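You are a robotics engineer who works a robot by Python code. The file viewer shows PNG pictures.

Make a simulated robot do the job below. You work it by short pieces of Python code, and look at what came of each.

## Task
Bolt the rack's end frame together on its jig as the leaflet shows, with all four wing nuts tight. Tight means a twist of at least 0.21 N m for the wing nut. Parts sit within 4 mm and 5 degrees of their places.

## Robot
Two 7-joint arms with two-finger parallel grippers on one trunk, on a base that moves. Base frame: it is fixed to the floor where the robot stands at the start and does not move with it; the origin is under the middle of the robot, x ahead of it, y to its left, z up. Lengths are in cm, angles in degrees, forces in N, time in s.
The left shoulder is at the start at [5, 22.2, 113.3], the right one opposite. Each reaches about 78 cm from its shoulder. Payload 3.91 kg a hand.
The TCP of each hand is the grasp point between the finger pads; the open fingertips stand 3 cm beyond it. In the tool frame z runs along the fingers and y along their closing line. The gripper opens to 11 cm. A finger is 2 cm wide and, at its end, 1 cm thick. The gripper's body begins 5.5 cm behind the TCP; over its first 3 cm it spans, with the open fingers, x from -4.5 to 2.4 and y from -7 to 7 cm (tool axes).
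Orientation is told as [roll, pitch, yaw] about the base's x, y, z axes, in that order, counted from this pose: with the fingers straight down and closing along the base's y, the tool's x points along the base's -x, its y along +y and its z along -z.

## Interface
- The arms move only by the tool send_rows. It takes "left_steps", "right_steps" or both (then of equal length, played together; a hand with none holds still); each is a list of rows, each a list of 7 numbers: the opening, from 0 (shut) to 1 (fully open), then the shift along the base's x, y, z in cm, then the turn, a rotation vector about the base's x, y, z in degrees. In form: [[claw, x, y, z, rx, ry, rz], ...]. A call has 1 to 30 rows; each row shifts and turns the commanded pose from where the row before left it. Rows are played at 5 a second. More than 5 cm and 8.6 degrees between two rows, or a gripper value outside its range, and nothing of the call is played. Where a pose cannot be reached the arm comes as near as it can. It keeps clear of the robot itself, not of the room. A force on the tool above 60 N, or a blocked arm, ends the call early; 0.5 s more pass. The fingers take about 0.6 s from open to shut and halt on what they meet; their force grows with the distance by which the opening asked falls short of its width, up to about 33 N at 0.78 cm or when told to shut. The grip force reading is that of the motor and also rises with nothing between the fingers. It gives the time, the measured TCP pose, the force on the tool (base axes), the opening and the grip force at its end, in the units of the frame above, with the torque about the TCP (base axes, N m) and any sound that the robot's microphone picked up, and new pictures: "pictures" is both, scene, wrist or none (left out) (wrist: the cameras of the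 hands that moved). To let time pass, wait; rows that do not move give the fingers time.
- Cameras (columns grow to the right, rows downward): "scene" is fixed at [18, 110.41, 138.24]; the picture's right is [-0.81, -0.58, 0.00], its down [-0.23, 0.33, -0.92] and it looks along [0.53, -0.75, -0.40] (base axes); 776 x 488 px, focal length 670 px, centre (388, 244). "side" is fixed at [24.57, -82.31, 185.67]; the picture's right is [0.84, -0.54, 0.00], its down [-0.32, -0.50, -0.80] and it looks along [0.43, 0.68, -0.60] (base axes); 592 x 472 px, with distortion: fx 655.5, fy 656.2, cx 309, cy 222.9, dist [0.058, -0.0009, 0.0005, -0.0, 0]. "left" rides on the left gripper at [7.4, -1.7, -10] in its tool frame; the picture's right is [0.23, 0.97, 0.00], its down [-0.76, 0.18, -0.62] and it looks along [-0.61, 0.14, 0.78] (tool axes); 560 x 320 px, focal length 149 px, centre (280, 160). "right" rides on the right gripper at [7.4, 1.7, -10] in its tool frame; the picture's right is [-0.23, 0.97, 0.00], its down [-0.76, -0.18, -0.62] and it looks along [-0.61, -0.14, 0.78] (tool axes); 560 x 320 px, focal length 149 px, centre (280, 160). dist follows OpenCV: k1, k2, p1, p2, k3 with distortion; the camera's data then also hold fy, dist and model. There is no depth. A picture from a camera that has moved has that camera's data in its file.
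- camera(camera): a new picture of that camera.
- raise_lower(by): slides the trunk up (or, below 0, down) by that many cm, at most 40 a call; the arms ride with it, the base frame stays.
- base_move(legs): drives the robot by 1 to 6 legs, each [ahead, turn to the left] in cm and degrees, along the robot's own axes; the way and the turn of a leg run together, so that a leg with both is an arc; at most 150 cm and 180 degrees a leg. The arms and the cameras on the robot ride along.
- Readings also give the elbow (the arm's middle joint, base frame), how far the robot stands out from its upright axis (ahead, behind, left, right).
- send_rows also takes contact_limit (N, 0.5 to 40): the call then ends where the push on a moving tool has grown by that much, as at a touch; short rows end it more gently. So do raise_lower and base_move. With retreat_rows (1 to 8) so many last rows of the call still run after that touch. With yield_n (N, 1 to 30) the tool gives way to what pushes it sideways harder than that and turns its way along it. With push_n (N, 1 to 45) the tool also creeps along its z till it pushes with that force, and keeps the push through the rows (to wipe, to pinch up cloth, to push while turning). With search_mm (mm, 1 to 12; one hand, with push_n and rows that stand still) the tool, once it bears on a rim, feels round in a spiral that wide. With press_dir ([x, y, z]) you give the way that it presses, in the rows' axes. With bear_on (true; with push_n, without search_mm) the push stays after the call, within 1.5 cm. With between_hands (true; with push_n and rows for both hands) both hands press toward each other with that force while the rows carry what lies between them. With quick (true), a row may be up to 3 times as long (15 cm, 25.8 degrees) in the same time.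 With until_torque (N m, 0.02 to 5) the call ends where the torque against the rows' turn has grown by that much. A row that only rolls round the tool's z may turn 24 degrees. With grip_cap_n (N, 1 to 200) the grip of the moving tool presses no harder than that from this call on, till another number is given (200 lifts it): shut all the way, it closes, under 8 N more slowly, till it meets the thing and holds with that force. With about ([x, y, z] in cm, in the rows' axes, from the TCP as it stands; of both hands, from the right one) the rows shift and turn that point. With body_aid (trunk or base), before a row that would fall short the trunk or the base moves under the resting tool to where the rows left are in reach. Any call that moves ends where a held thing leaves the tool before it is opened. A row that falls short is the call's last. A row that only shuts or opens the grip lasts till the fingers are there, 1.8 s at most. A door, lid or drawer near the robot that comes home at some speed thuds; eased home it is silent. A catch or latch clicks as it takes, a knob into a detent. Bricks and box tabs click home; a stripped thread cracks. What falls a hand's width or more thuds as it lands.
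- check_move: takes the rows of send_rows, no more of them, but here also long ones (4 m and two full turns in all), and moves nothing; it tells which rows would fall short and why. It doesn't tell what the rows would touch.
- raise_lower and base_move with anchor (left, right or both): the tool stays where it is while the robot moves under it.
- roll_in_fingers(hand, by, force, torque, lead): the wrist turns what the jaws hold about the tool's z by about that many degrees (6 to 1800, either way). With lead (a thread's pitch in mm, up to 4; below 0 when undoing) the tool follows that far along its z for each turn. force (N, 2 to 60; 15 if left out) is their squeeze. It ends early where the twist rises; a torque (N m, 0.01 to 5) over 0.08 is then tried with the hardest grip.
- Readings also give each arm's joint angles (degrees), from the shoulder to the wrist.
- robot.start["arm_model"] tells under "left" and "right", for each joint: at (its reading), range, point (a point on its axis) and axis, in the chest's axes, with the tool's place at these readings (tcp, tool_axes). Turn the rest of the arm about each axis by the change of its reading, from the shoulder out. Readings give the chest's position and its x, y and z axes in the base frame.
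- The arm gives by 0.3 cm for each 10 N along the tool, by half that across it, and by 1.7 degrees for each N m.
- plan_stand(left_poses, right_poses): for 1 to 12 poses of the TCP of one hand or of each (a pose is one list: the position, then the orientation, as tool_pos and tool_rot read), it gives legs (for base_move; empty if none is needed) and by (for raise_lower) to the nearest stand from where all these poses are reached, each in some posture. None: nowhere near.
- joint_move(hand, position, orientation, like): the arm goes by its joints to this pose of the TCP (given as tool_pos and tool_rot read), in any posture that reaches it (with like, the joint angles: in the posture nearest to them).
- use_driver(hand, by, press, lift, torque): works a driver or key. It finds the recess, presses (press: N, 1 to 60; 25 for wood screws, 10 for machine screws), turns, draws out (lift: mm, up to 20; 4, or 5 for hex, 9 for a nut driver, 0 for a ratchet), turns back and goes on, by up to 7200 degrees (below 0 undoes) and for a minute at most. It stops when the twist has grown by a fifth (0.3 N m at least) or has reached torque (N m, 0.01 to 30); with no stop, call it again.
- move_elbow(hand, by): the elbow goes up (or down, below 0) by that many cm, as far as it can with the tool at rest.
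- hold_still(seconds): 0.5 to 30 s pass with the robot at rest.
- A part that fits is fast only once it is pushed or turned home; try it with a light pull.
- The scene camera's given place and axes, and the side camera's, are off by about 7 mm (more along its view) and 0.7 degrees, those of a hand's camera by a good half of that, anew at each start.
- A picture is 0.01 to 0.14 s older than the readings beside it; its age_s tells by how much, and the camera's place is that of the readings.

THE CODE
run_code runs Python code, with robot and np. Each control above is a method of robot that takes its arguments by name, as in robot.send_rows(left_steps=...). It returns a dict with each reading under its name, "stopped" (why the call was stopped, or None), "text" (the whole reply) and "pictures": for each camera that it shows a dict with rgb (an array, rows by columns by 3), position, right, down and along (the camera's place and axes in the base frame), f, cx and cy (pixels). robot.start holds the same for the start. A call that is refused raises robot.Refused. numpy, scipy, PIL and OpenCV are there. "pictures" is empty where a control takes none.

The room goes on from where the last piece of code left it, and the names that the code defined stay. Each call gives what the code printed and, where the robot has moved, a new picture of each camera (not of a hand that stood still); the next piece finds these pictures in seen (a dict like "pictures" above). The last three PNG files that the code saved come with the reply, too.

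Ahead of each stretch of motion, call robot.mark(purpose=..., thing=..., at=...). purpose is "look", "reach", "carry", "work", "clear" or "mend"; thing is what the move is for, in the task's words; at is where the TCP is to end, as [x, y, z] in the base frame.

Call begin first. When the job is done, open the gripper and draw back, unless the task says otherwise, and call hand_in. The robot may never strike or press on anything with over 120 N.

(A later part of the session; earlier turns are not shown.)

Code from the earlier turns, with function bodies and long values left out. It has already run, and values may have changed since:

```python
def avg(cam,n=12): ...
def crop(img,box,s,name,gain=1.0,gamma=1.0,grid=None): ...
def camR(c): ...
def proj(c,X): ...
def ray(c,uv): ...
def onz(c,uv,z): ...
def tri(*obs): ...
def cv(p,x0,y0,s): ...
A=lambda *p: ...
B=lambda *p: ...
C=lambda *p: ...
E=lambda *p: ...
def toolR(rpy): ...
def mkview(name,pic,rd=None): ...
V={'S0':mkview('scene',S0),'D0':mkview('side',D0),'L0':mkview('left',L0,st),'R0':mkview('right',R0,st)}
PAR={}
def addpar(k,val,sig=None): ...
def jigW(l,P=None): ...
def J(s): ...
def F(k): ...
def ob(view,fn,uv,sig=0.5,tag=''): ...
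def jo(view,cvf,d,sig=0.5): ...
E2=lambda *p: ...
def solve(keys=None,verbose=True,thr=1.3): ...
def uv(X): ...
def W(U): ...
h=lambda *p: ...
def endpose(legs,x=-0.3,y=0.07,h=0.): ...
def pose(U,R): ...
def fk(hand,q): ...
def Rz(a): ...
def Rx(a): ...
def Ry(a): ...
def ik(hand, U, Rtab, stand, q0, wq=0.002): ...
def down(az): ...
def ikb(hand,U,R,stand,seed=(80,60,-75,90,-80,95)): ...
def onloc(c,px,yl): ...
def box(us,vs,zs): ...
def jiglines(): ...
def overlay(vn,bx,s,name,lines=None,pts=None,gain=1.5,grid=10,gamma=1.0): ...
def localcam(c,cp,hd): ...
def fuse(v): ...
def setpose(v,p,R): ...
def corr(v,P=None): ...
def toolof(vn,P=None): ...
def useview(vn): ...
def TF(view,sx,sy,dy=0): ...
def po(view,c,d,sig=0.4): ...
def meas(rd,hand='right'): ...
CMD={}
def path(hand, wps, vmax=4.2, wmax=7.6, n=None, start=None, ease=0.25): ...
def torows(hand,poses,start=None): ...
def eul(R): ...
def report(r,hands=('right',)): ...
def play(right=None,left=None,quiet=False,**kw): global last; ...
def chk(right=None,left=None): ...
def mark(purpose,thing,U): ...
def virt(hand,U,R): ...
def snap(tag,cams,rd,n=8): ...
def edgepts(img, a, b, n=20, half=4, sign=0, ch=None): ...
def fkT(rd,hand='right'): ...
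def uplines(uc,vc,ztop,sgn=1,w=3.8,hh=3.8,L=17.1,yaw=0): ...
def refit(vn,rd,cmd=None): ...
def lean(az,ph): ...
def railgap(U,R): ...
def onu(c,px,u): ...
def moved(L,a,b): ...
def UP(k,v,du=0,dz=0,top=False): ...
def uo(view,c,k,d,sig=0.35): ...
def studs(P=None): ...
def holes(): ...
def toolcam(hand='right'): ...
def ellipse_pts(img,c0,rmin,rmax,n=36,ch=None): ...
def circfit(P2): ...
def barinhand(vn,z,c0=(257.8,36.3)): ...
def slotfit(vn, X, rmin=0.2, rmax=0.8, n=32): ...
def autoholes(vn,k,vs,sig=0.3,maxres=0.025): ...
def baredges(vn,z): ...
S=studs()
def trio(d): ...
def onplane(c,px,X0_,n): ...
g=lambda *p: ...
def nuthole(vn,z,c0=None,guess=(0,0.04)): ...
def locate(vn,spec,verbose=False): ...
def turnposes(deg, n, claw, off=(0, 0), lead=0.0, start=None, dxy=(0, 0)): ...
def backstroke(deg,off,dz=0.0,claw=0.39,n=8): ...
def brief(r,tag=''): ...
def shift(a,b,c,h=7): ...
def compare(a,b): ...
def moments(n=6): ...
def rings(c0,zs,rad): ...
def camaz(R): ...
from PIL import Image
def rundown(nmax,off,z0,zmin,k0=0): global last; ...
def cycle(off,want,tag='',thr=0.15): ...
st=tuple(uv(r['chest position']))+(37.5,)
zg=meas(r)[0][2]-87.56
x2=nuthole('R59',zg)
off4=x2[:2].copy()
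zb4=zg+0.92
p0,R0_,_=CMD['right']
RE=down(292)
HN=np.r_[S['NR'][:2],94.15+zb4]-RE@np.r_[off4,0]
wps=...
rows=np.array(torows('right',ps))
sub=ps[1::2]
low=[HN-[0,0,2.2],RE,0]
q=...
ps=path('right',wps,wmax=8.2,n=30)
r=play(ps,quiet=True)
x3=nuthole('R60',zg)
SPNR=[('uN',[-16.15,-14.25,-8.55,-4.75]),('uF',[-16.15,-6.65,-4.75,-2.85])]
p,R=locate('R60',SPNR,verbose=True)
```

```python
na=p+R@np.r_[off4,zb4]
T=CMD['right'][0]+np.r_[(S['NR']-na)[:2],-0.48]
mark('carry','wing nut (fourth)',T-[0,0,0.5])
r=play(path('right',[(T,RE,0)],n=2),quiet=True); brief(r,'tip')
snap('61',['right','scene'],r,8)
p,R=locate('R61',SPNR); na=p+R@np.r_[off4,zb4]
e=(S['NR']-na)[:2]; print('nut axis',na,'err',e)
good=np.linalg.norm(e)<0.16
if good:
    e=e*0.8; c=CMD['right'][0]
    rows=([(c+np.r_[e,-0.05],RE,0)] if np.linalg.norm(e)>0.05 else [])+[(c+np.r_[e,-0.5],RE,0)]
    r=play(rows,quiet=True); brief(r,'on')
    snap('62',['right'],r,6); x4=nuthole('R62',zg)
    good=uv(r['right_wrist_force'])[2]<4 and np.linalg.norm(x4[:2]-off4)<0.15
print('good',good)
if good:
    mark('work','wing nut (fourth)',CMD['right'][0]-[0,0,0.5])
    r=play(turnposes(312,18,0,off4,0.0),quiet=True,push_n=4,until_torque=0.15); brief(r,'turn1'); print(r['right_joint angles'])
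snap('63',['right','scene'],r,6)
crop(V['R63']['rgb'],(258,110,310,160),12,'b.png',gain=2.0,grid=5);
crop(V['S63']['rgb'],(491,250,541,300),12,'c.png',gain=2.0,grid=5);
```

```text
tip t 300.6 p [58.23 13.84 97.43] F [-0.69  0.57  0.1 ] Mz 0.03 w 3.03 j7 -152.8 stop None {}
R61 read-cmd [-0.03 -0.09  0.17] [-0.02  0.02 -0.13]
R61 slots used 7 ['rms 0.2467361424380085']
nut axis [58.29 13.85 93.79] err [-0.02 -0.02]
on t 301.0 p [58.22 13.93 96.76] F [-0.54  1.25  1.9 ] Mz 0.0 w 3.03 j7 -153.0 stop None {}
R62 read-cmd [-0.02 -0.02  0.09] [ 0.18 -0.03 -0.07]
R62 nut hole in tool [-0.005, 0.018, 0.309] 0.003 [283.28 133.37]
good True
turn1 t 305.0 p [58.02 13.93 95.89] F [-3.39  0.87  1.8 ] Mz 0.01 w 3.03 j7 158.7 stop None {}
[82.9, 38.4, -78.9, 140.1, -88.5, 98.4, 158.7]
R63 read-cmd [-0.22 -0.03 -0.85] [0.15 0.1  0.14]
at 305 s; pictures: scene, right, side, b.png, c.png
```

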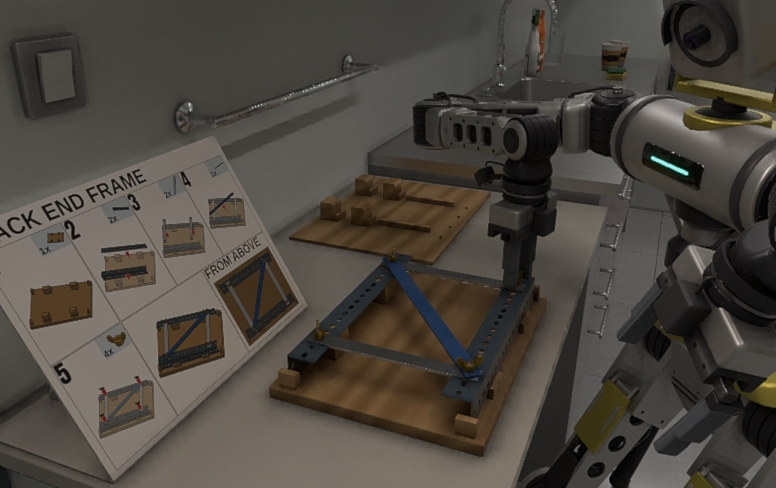

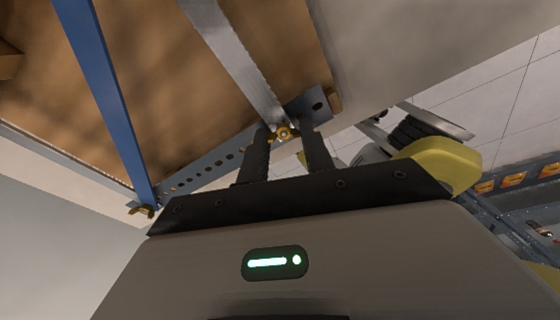

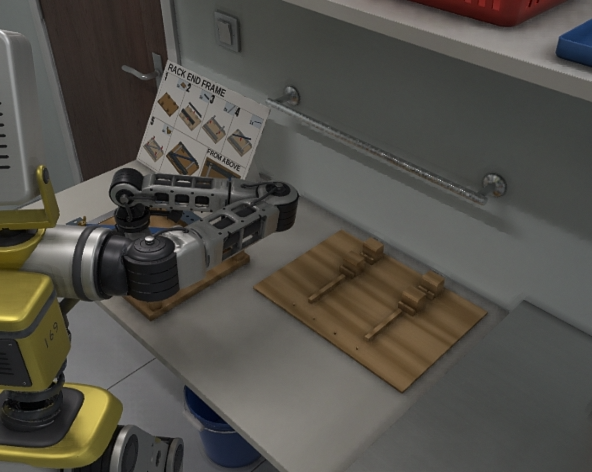

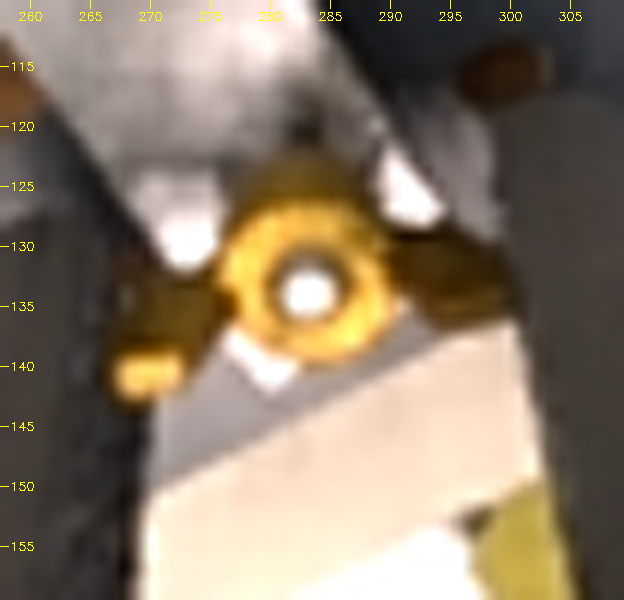

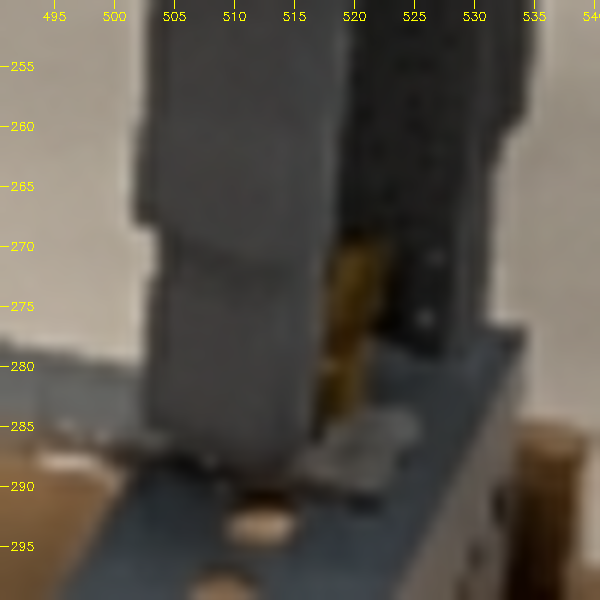

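```python
CMD['right'][0][2]=meas(r)[0][2]
offc=np.array([-0.02,0.03])
mark('work','wing nut (fourth)',np.r_[S['NR'][:2],95.65])
p,R,_=CMD['right']
ps=[(p,R,0.34),(p,R,0.39)]+turnposes(-270,12,0.39,offc,start=[p,R,0.39])
ps=ps[:2]+[(np.r_[q[:2],p[2]-0.10*(i+1)/12],Q,c) for i,(q,Q,c) in enumerate(ps[2:])]
q,Q,_=ps[-1]; ps+=[(q,Q,0),(q,Q,0)]
r=play(ps,quiet=True); brief(r,'back')
ok=not r['stopped'] and 1.25<r['right_grip_width']<1.5
if ok:
    r=play(turnposes(270,14,0,offc,lead=0.1),quiet=True,until_torque=0.15); brief(r,'turn'); ok=not r['stopped']
k=0
while ok and k<2:
    r,ok=cycle(offc,95.7,str(k)); k+=1
snap('64',['right','scene'],r,6)
crop(V['R64']['rgb'],(258,110,310,160),12,'b.png',gain=2.0,grid=5);
crop(V['S64']['rgb'],(491,250,541,300),12,'c.png',gain=2.0,grid=5);
```

```text
back t 309.7 p [58.19 13.75 95.68] F [-0.16  0.65 -0.2 ] Mz 0.04 w 1.38 j7 -111.7 stop None {}
turn t 312.9 p [58.28 13.74 95.47] F [1.88 0.6  2.5 ] Mz 0.04 w 1.38 j7 158.8 stop None {}
back0 t 316.0 p [58.22 13.83 95.71] F [-0.85  1.22 -0.4 ] Mz 0.03 w 1.38 j7 -21.3 stop None {}
turn0 t 318.9 p [58.26 13.86 95.67] F [-0.9  -1.23 -2.4 ] Mz -0.02 w 1.38 j7 158.5 stop None {}
back1 t 322.7 p [58.12 13.86 95.75] F [-0.23  0.36  3.6 ] Mz -0.01 w 1.38 j7 -21.2 stop None {}
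turn1 t 325.0 p [58.28 13.89 95.75] F [ 2.86 -0.04  5.3 ] Mz 0.02 w 1.38 j7 159.1 stop None {}
R64 read-cmd [ 0.03 -0.1  -0.17] [-0.07 -0.22 -0.18]
at 325 s; pictures: scene, right, side, b.png, c.png
```

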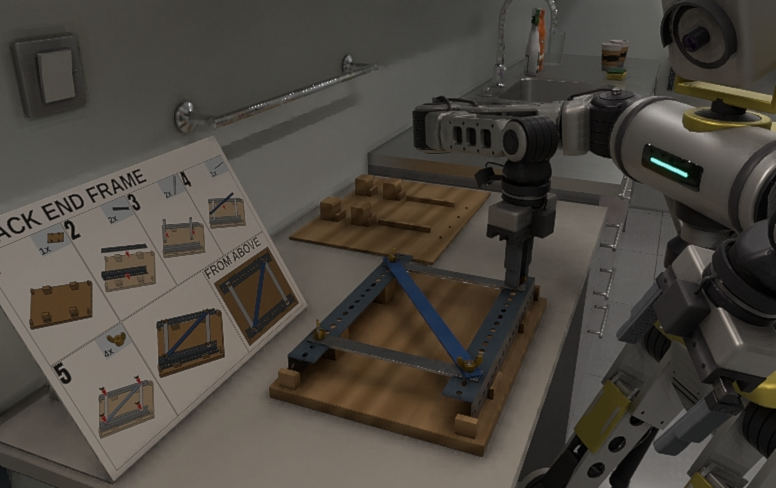

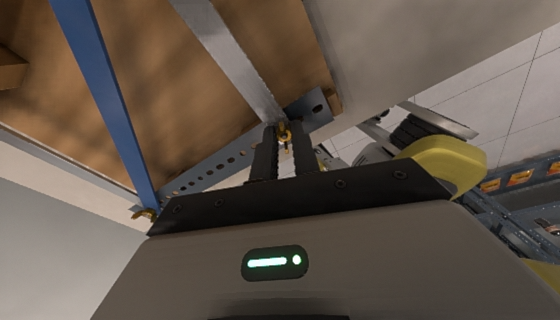

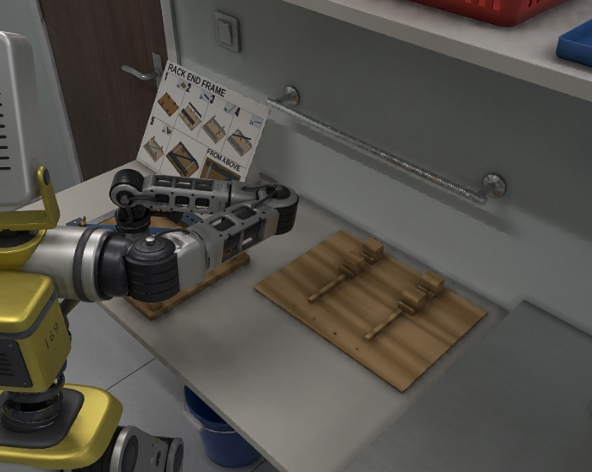

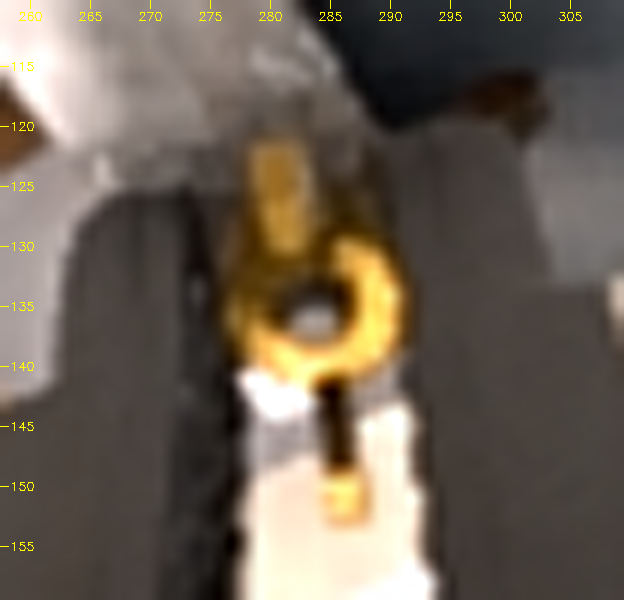

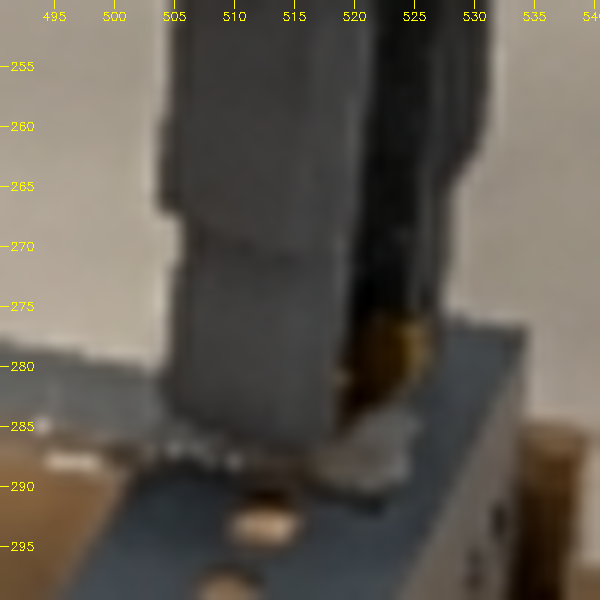

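```python
while ok and k<8:
    r,ok=cycle(offc,95.68,str(k)); k+=1
    if r['right_grip_width']<1.34 and ok:
        print('nut has begun to slip in the pads'); break
snap('65',['right','scene'],r,6)
crop(V['R65']['rgb'],(258,110,310,160),12,'b.png',gain=2.0,grid=5);
crop(V['S65']['rgb'],(491,250,541,300),12,'c.png',gain=2.0,grid=5);
```

```text
back2 t 328.7 p [58.12 13.88 95.38] F [-0.27 -0.76  0.3 ] Mz -0.01 w 1.38 j7 -21.5 stop None {}
turn2 t 331.0 p [58.07 13.91 95.33] F [0.3  0.86 0.2 ] Mz -0.04 w 1.38 j7 158.7 stop None {}
back3 t 334.1 p [58.19 13.86 95.61] F [-1.19  0.17 -1.2 ] Mz -0.04 w 1.38 j7 -21.2 stop None {}
turn3 t 336.4 p [58.17 13.82 95.74] F [ 0.8  -0.08  3.3 ] Mz 0.0 w 1.38 j7 159.0 stop None {}
back4 t 339.7 p [58.19 13.73 95.54] F [ 0.59 -0.13  0.2 ] Mz 0.0 w 1.38 j7 -21.6 stop None {}
turn4 t 341.9 p [58.22 13.71 95.49] F [-1.49 -2.94  0.1 ] Mz 0.03 w 1.38 j7 159.0 stop None {}
back5 t 345.0 p [58.04 13.92 95.66] F [ 1.25  0.54 -0.1 ] Mz 0.04 w 1.38 j7 -20.9 stop None {}
turn5 t 347.6 p [58.16 13.86 95.52] F [-0.78  0.18 -0.4 ] Mz -0.12 w 1.31 j7 134.8 stop stopped in row 9 (right hand): the torque grew by the amount asked; the commanded pose is now the measured one {}
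R65 read-cmd [ 0.04 -0.08 -0.03] [-0.02  0.02 -0.  ]
at 348 s; pictures: scene, right, side, b.png, c.png
```

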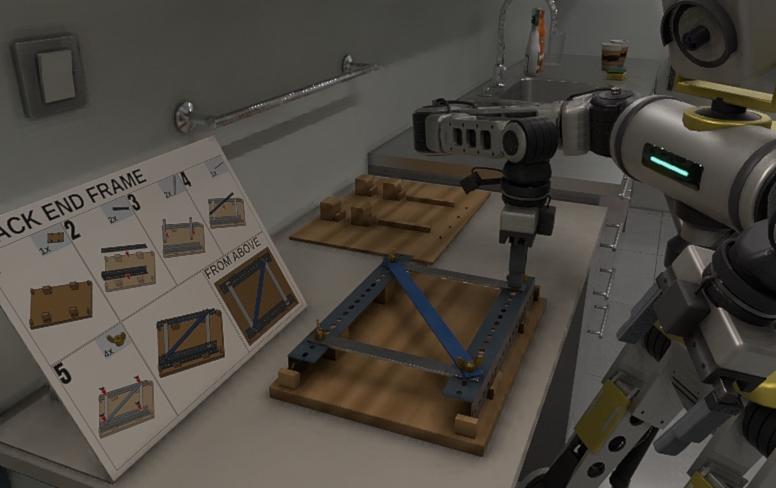

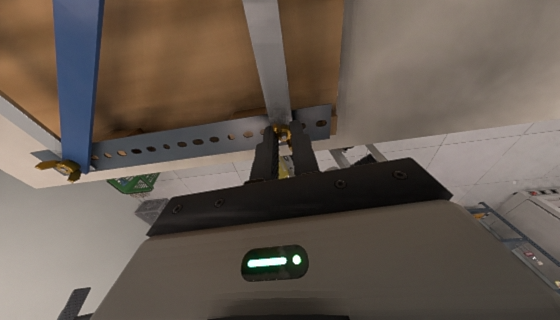

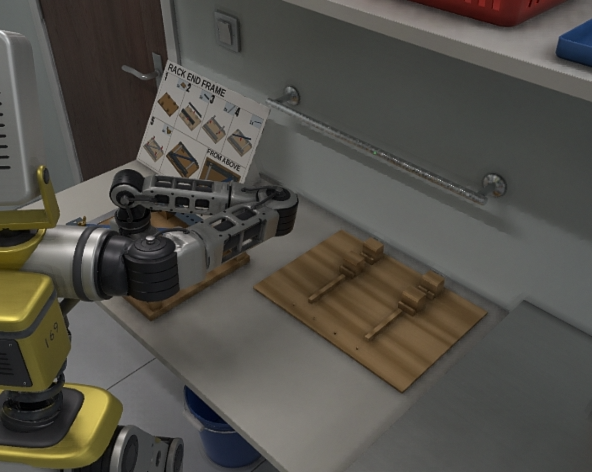

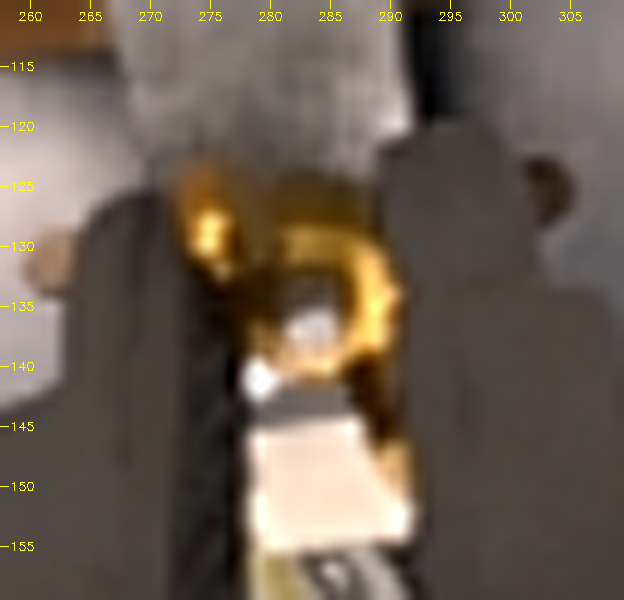

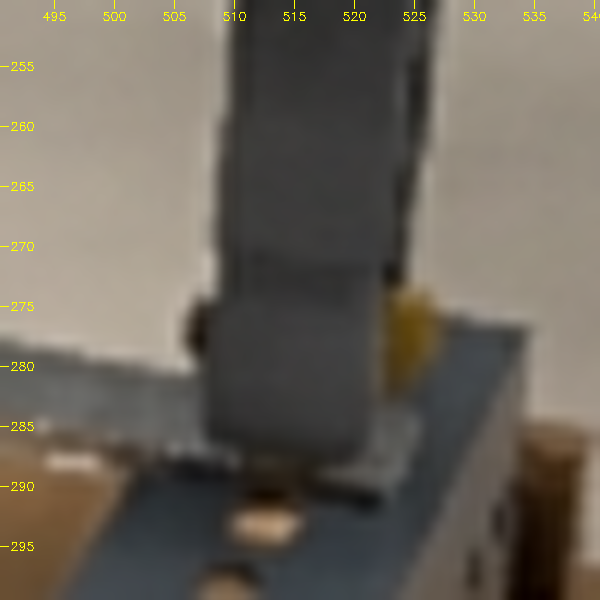

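```python
az0=camaz(CMD['right'][1])
r=play(turnposes(34,17,0,(-0.05,0.03),lead=0.0),quiet=True,until_torque=0.5); brief(r,'nip')
print('turned',az0-camaz(meas(r)[1]), r['right_moment'],camaz(meas(r)[1]))
snap('66',['right','scene'],r,6)
crop(V['R66']['rgb'],(258,110,310,160),12,'b.png',gain=2.0,grid=5);
compare('S65','S66')
```

```text
nip t 353.1 p [58.15 13.85 95.52] F [-0.62  0.45  0.  ] Mz -0.02 w 1.32 j7 162.8 stop stopped in row 16 (right hand): the torque grew by the amount asked; the commanded pose is now the measured one {}
turned 28.200000000000017 [0.0, -0.01, -0.02] -24.200000000000014
R66 read-cmd [ 0.01 -0.14 -0.02] [ 0.03 -0.03  0.01]
{'jigNL': [0.0, 0.01], 'jigFL': [-0.01, -0.0], 'stopFL': [0.06, 0.01], 'stopNL': [-0.03, 0.02], 'uF+end': [-0.03, 0.0], 'uF mid': [-0.04, -0.04], 'uF-end': [0.01, -0.02], 'uN+end': [-0.03, -0.01], 'uN mid': [-0.1, -0.08], 'uN-end': [3.14, 0.61], 'blue': [-0.11, 0.01]}
at 353 s; pictures: scene, right, side, b.png
```

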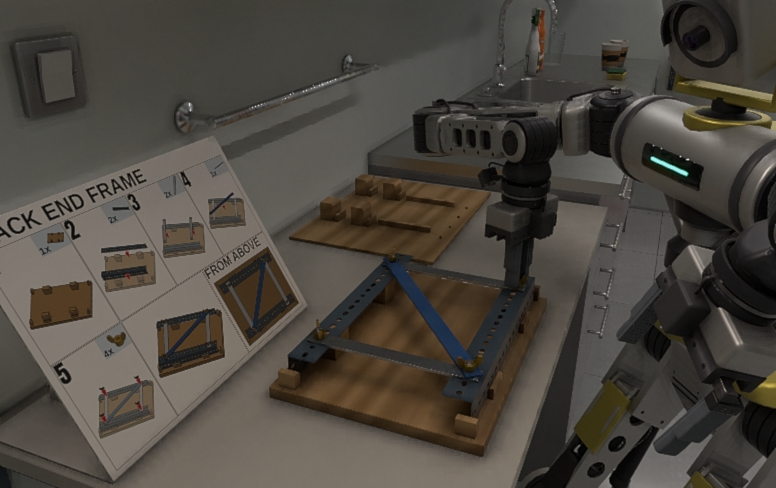

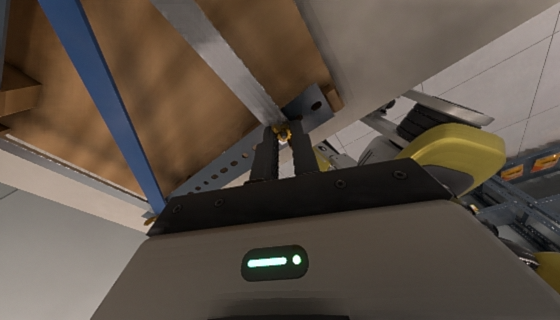

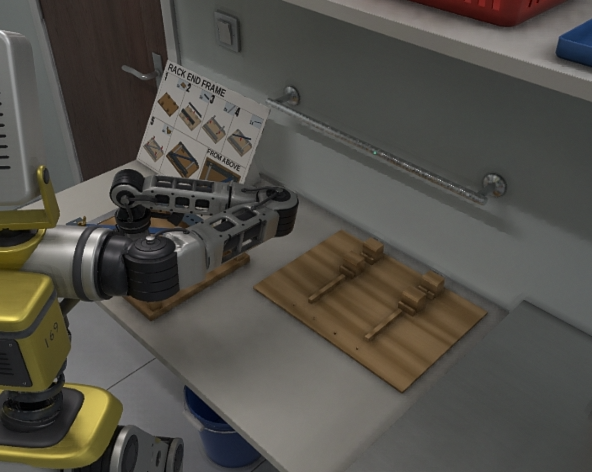

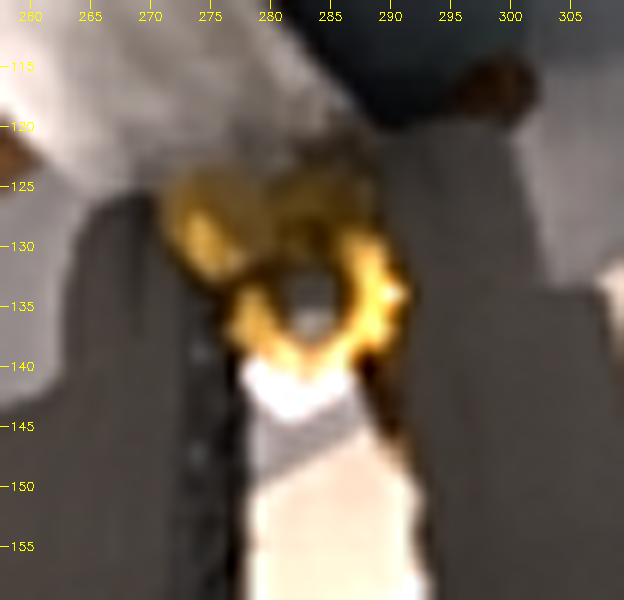

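```python
p,R,_=CMD['right']
E=np.array([73.0,-10.0,105.0])
rel=[(p,R,0.25),(p,R,0.3)]
ps=path('right',[(p+[0,0,3.0],R,0.32),(np.array([64,10.5,103]),R,0.7),(E,R,1.0)],start=[p,R,0.3],n=13)
chk(rel+ps)
mark('clear','wing nut (fourth)',E)
r=play(rel+ps,quiet=True); brief(r,'clear'); print(r['right_joint angles'])
snap('67',['scene','side','left'],r,10)
compare('S23','S67'); compare('S58','S67')
crop(V['S67']['rgb'],(260,230,560,460),5,'a.png',gain=1.8);
crop(V['S67']['rgb'],(0,130,320,488),4,'b.png',gain=1.6);
crop(V['D67']['rgb'],(50,160,270,330),6,'c.png',gain=1.6);
```

```text
15 every row is in reach
clear t 356.8 p [ 73.06 -10.11 105.16] F [ 0.95 -0.32 -0.6 ] Mz 0.02 w 10.79 j7 93.9 stop None {}
[92.7, 104.1, -65.1, 133.1, -70.8, 110.4, 93.9]
L67 read-cmd [0.03 0.01 0.14] [ 0.22 -0.04 -0.42]
{'jigNL': [0.1, -0.13], 'jigFL': [0.07, -0.08], 'stopFL': [0.06, -0.13], 'stopNL': [0.71, 0.13], 'uF+end': [0.25, 0.02], 'uF mid': [0.17, 0.07], 'uF-end': [0.21, 0.04], 'uN+end': [-0.05, 0.07], 'uN mid': [0.12, 0.02], 'uN-end': [0.06, -0.02], 'blue': [0.43, -0.51]}
{'jigNL': [-0.02, -0.07], 'jigFL': [-0.01, 0.03], 'stopFL': [0.02, -0.03], 'stopNL': [0.42, 0.1], 'uF+end': [0.39, -0.11], 'uF mid': [0.29, -0.12], 'uF-end': [0.19, -0.13], 'uN+end': [0.36, -0.17], 'uN mid': [0.18, -0.1], 'uN-end': [-0.02, -0.08], 'blue': [0.23, 0.03]}
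at 357 s; pictures: scene, right, side, a.png, b.png, c.png
```

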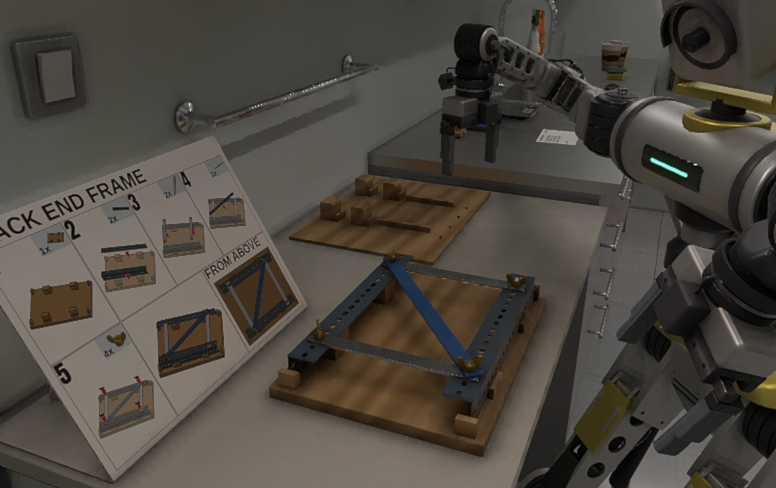

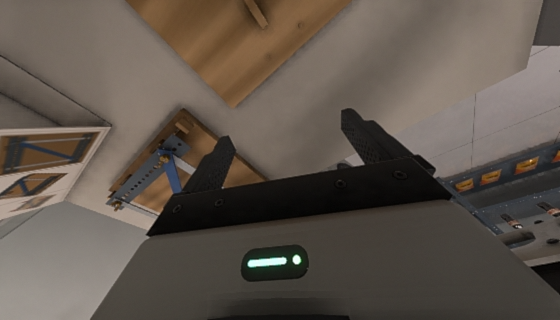

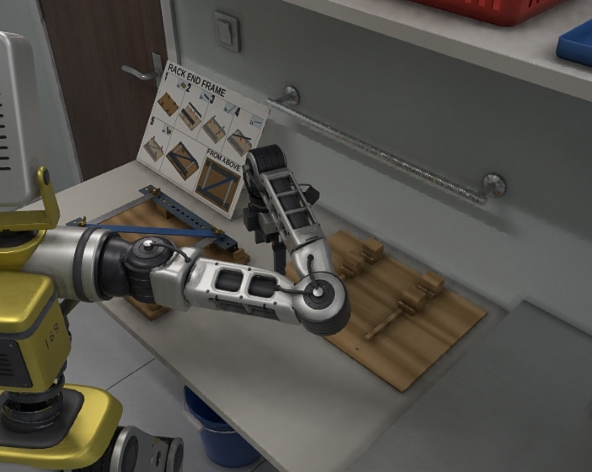

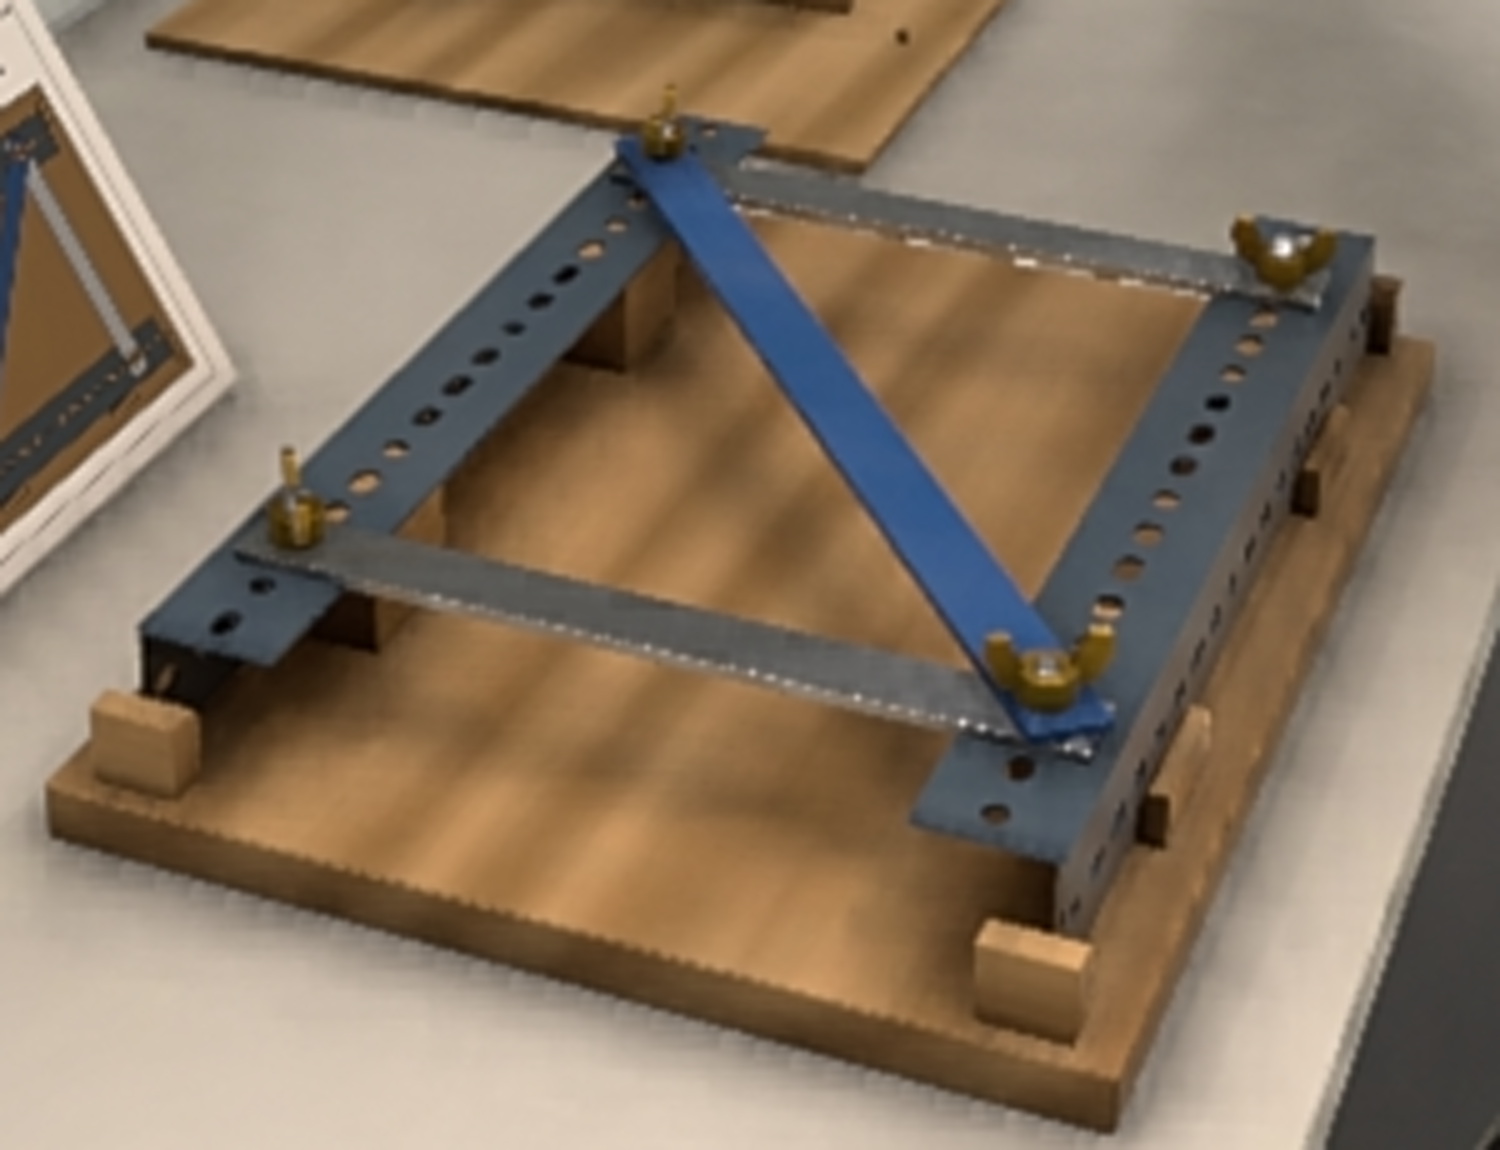

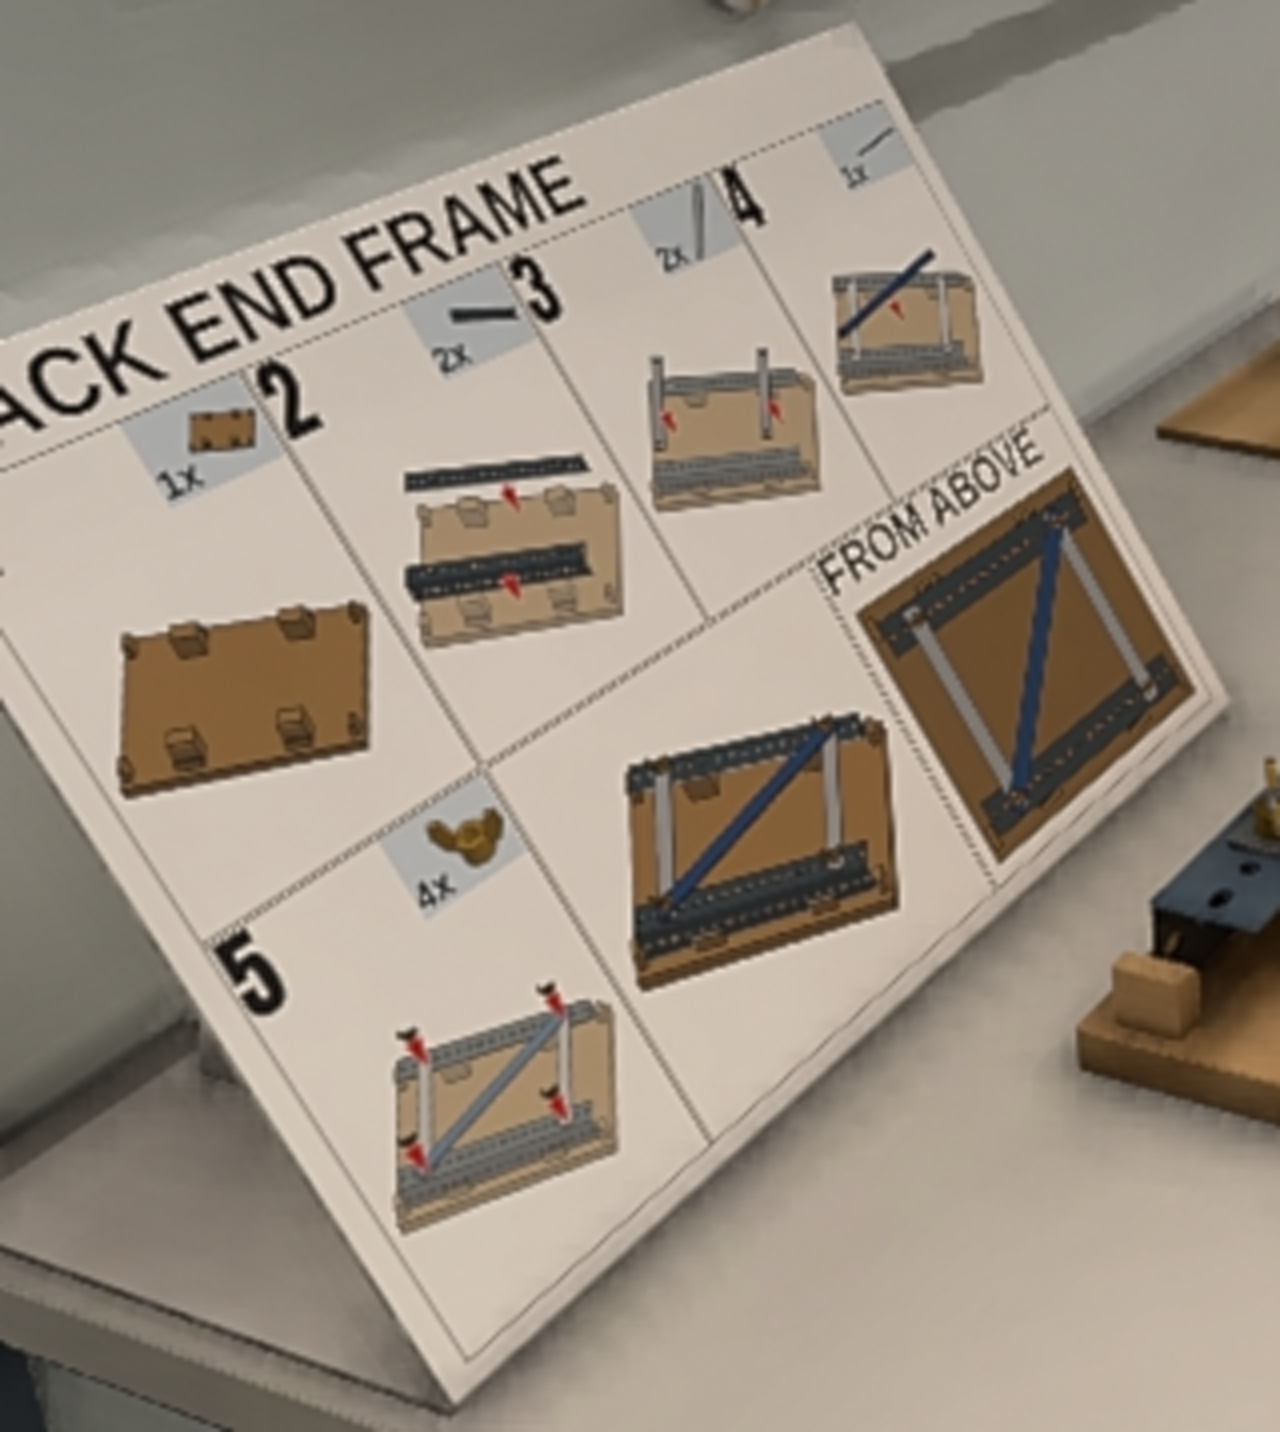

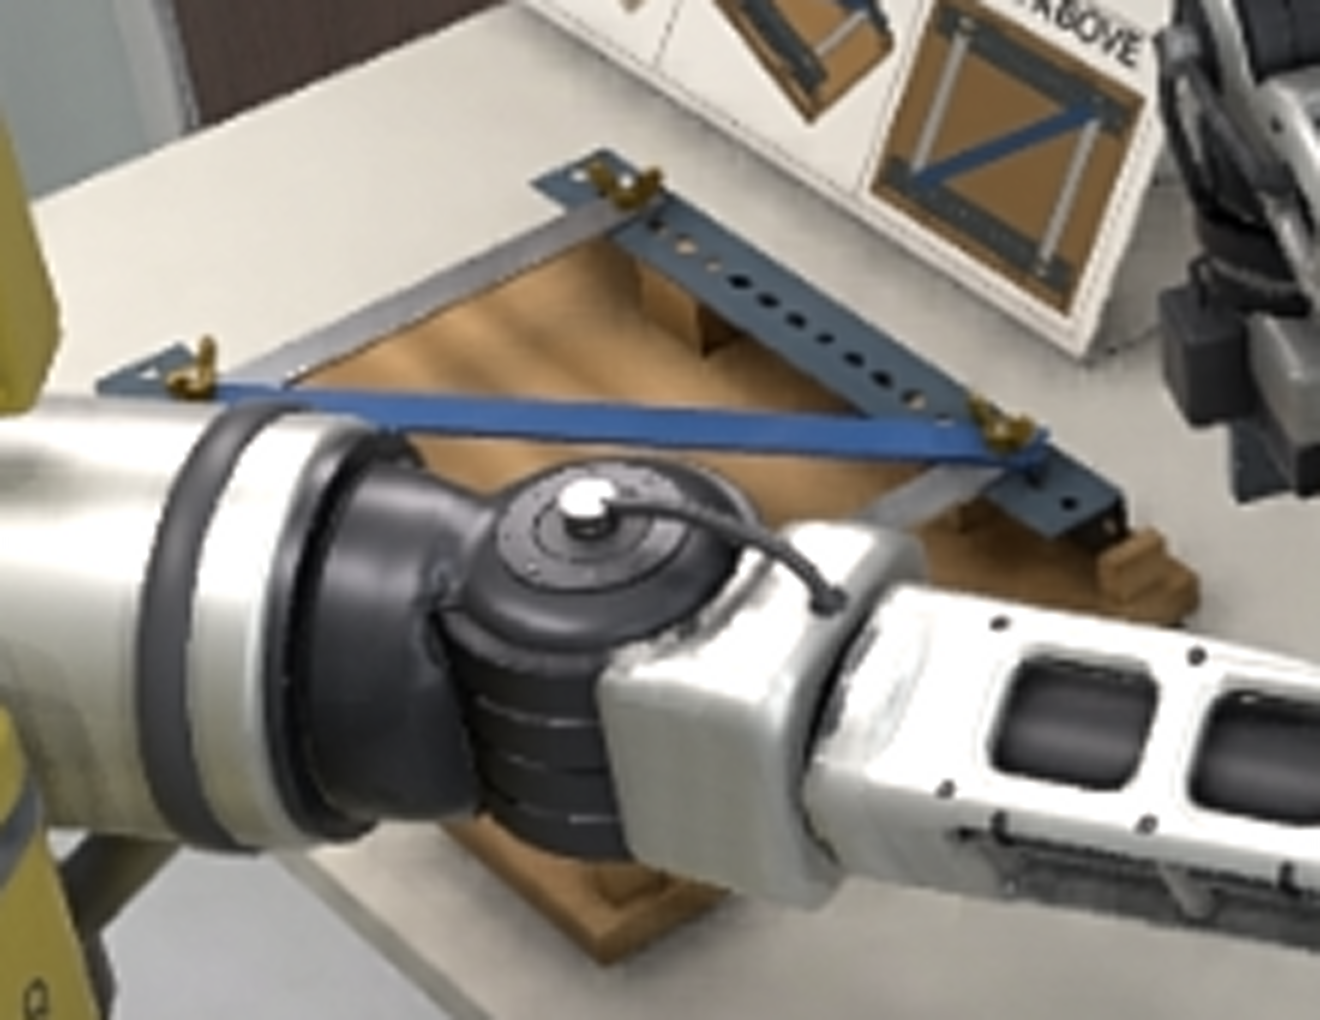

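```python
for k in PAR:
    if not k.startswith('s_') and not k.startswith('p_'): print(k,np.round(PAR[k],2))
print([k for k in PAR if k.startswith('p_')])
a=np.asarray(robot.start['pictures']['scene']['rgb'],float); b=np.asarray(V['S67']['rgb'],float)
Image.fromarray(np.clip(np.vstack([a,b])*1.5,0,255).astype(np.uint8)).resize((1164,1464)).save('a.png')
a=np.asarray(robot.start['pictures']['side']['rgb'],float); b=np.asarray(V['D67']['rgb'],float)
Image.fromarray(np.clip(np.hstack([a,b])*1.3,0,255).astype(np.uint8)).save('b.png')
```

```text
scene [ 0.15  0.41 -0.53 -0.16 -0.16  0.37]
side [ 0.01 -0.02  0.44 -0.32 -0.54 -0.  ]
left [-0.67 -0.1   0.24  0.01  0.01  0.15]
right [-0.29  0.52  0.09  0.39  0.21 -0.32]
jig [60.8  40.67 87.84 12.66]
Ja [13.89]
Jb [18.92]
Jt [1.67]
Jui [8.83]
Juo [11.72]
Jv1 [6.52]
Jv2 [10.46]
Jhb [3.8]
Jl1 [12.06]
Jl2 [12.78]
Jhl [1.5]
Jsu1 [10.39]
Jsu2 [12.73]
Jsv1 [17.34]
Jsv2 [18.39]
Jhs [2.15]
fing [0.97 5.58 2.91]
uN [58.29 26.17 -0.09]
uF [78.34 26.18 -0.18]
uz [91.87]
sh [1.71]
['p_studFL', 'p_studFR', 'p_studNL', 'p_studNR', 'p_blueL', 'p_blueR', 'p_g1L', 'p_g1R', 'p_g2L', 'p_g2R', 'p_trayNL', 'p_trayNR', 'p_m1', 'p_m2', 'p_m3', 'p_n1', 'p_n2', 'p_n3', 'p_n4', 'p_uN_L_corner', 'p_uN_L_edge', 'p_uN_L_bot', 'p_uN_R_corner', 'p_uF_L_corner', 'p_uF_L_edge', 'p_uF_R_corner', 'p_tNL', 'p_tNR']
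at 357 s; pictures: a.png, b.png
```

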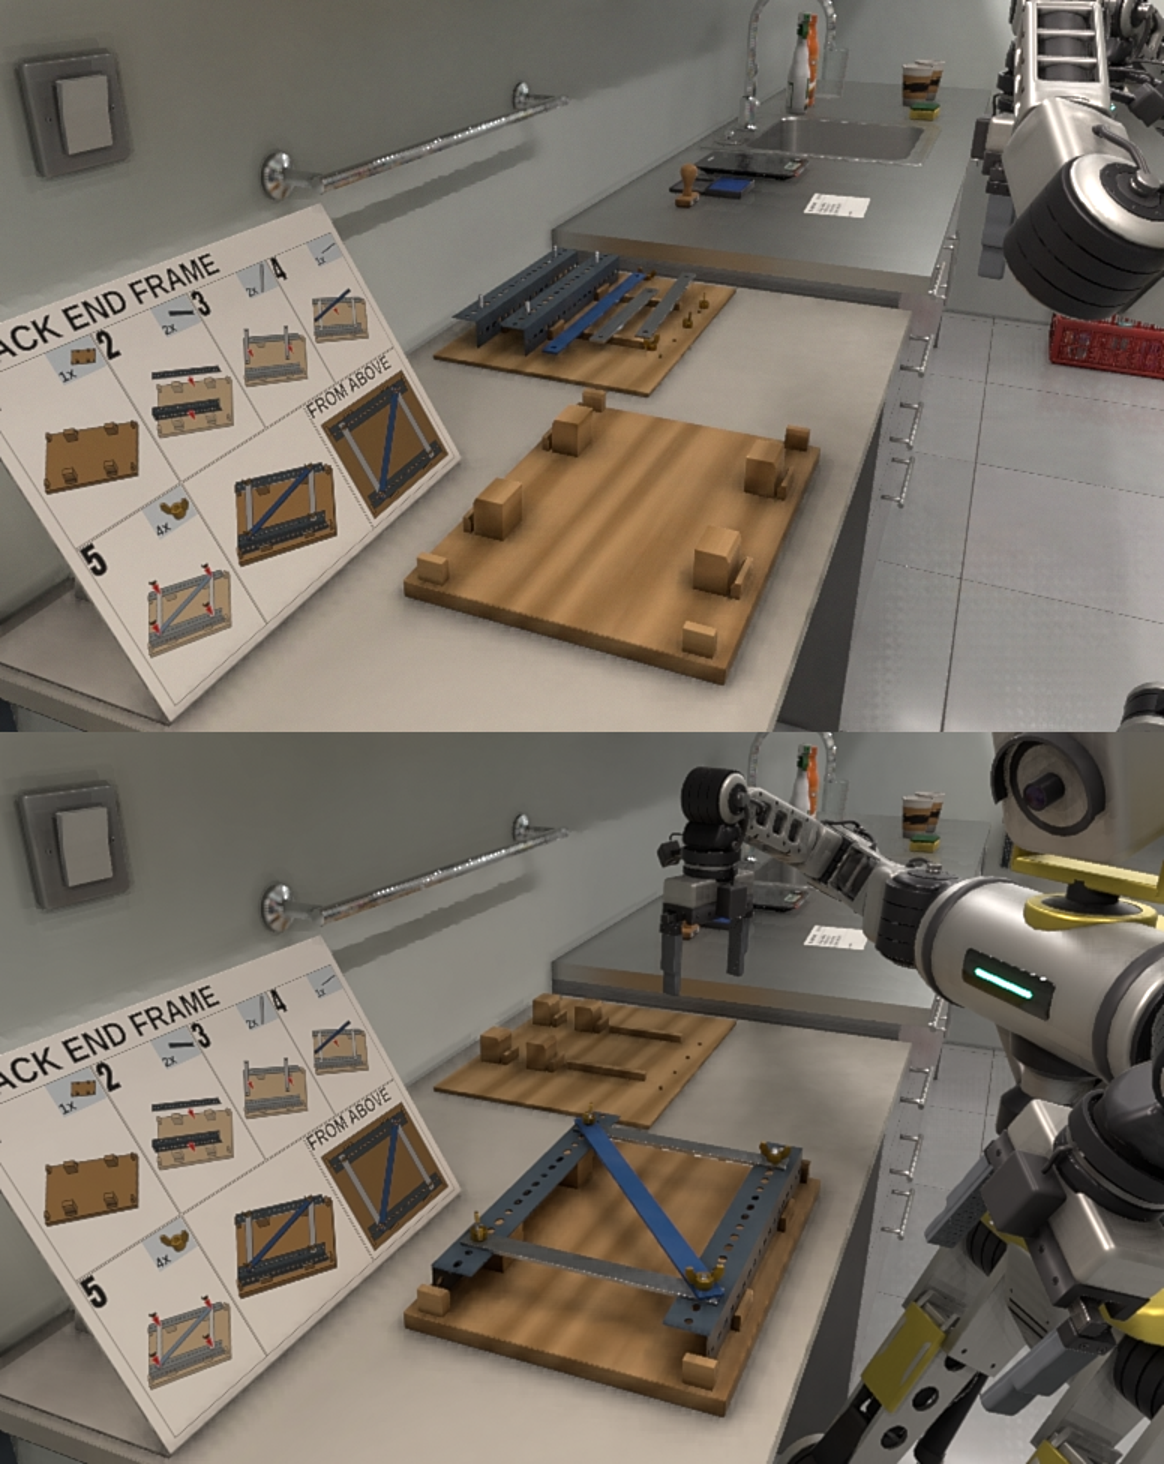

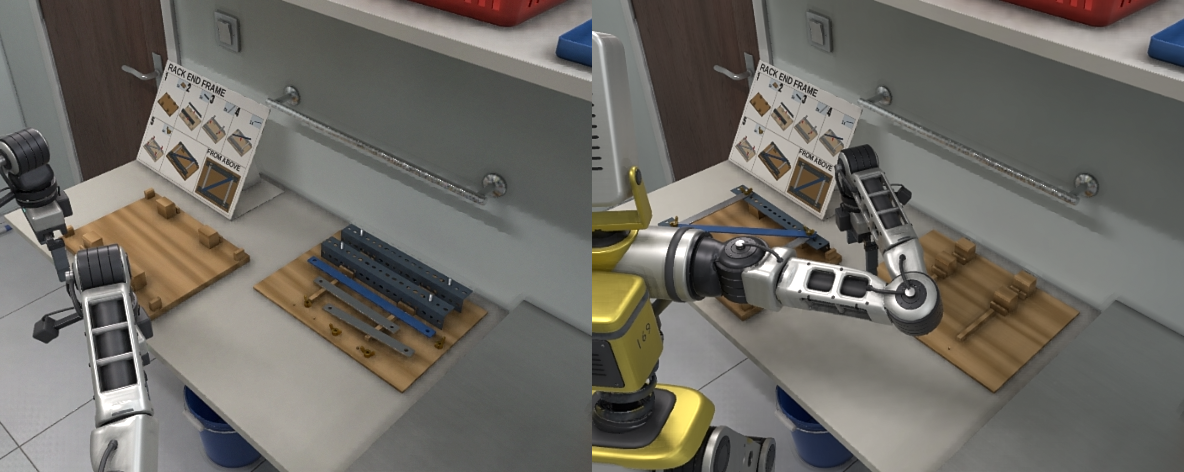

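Request:
hand_in()

```text
Handed in.
```

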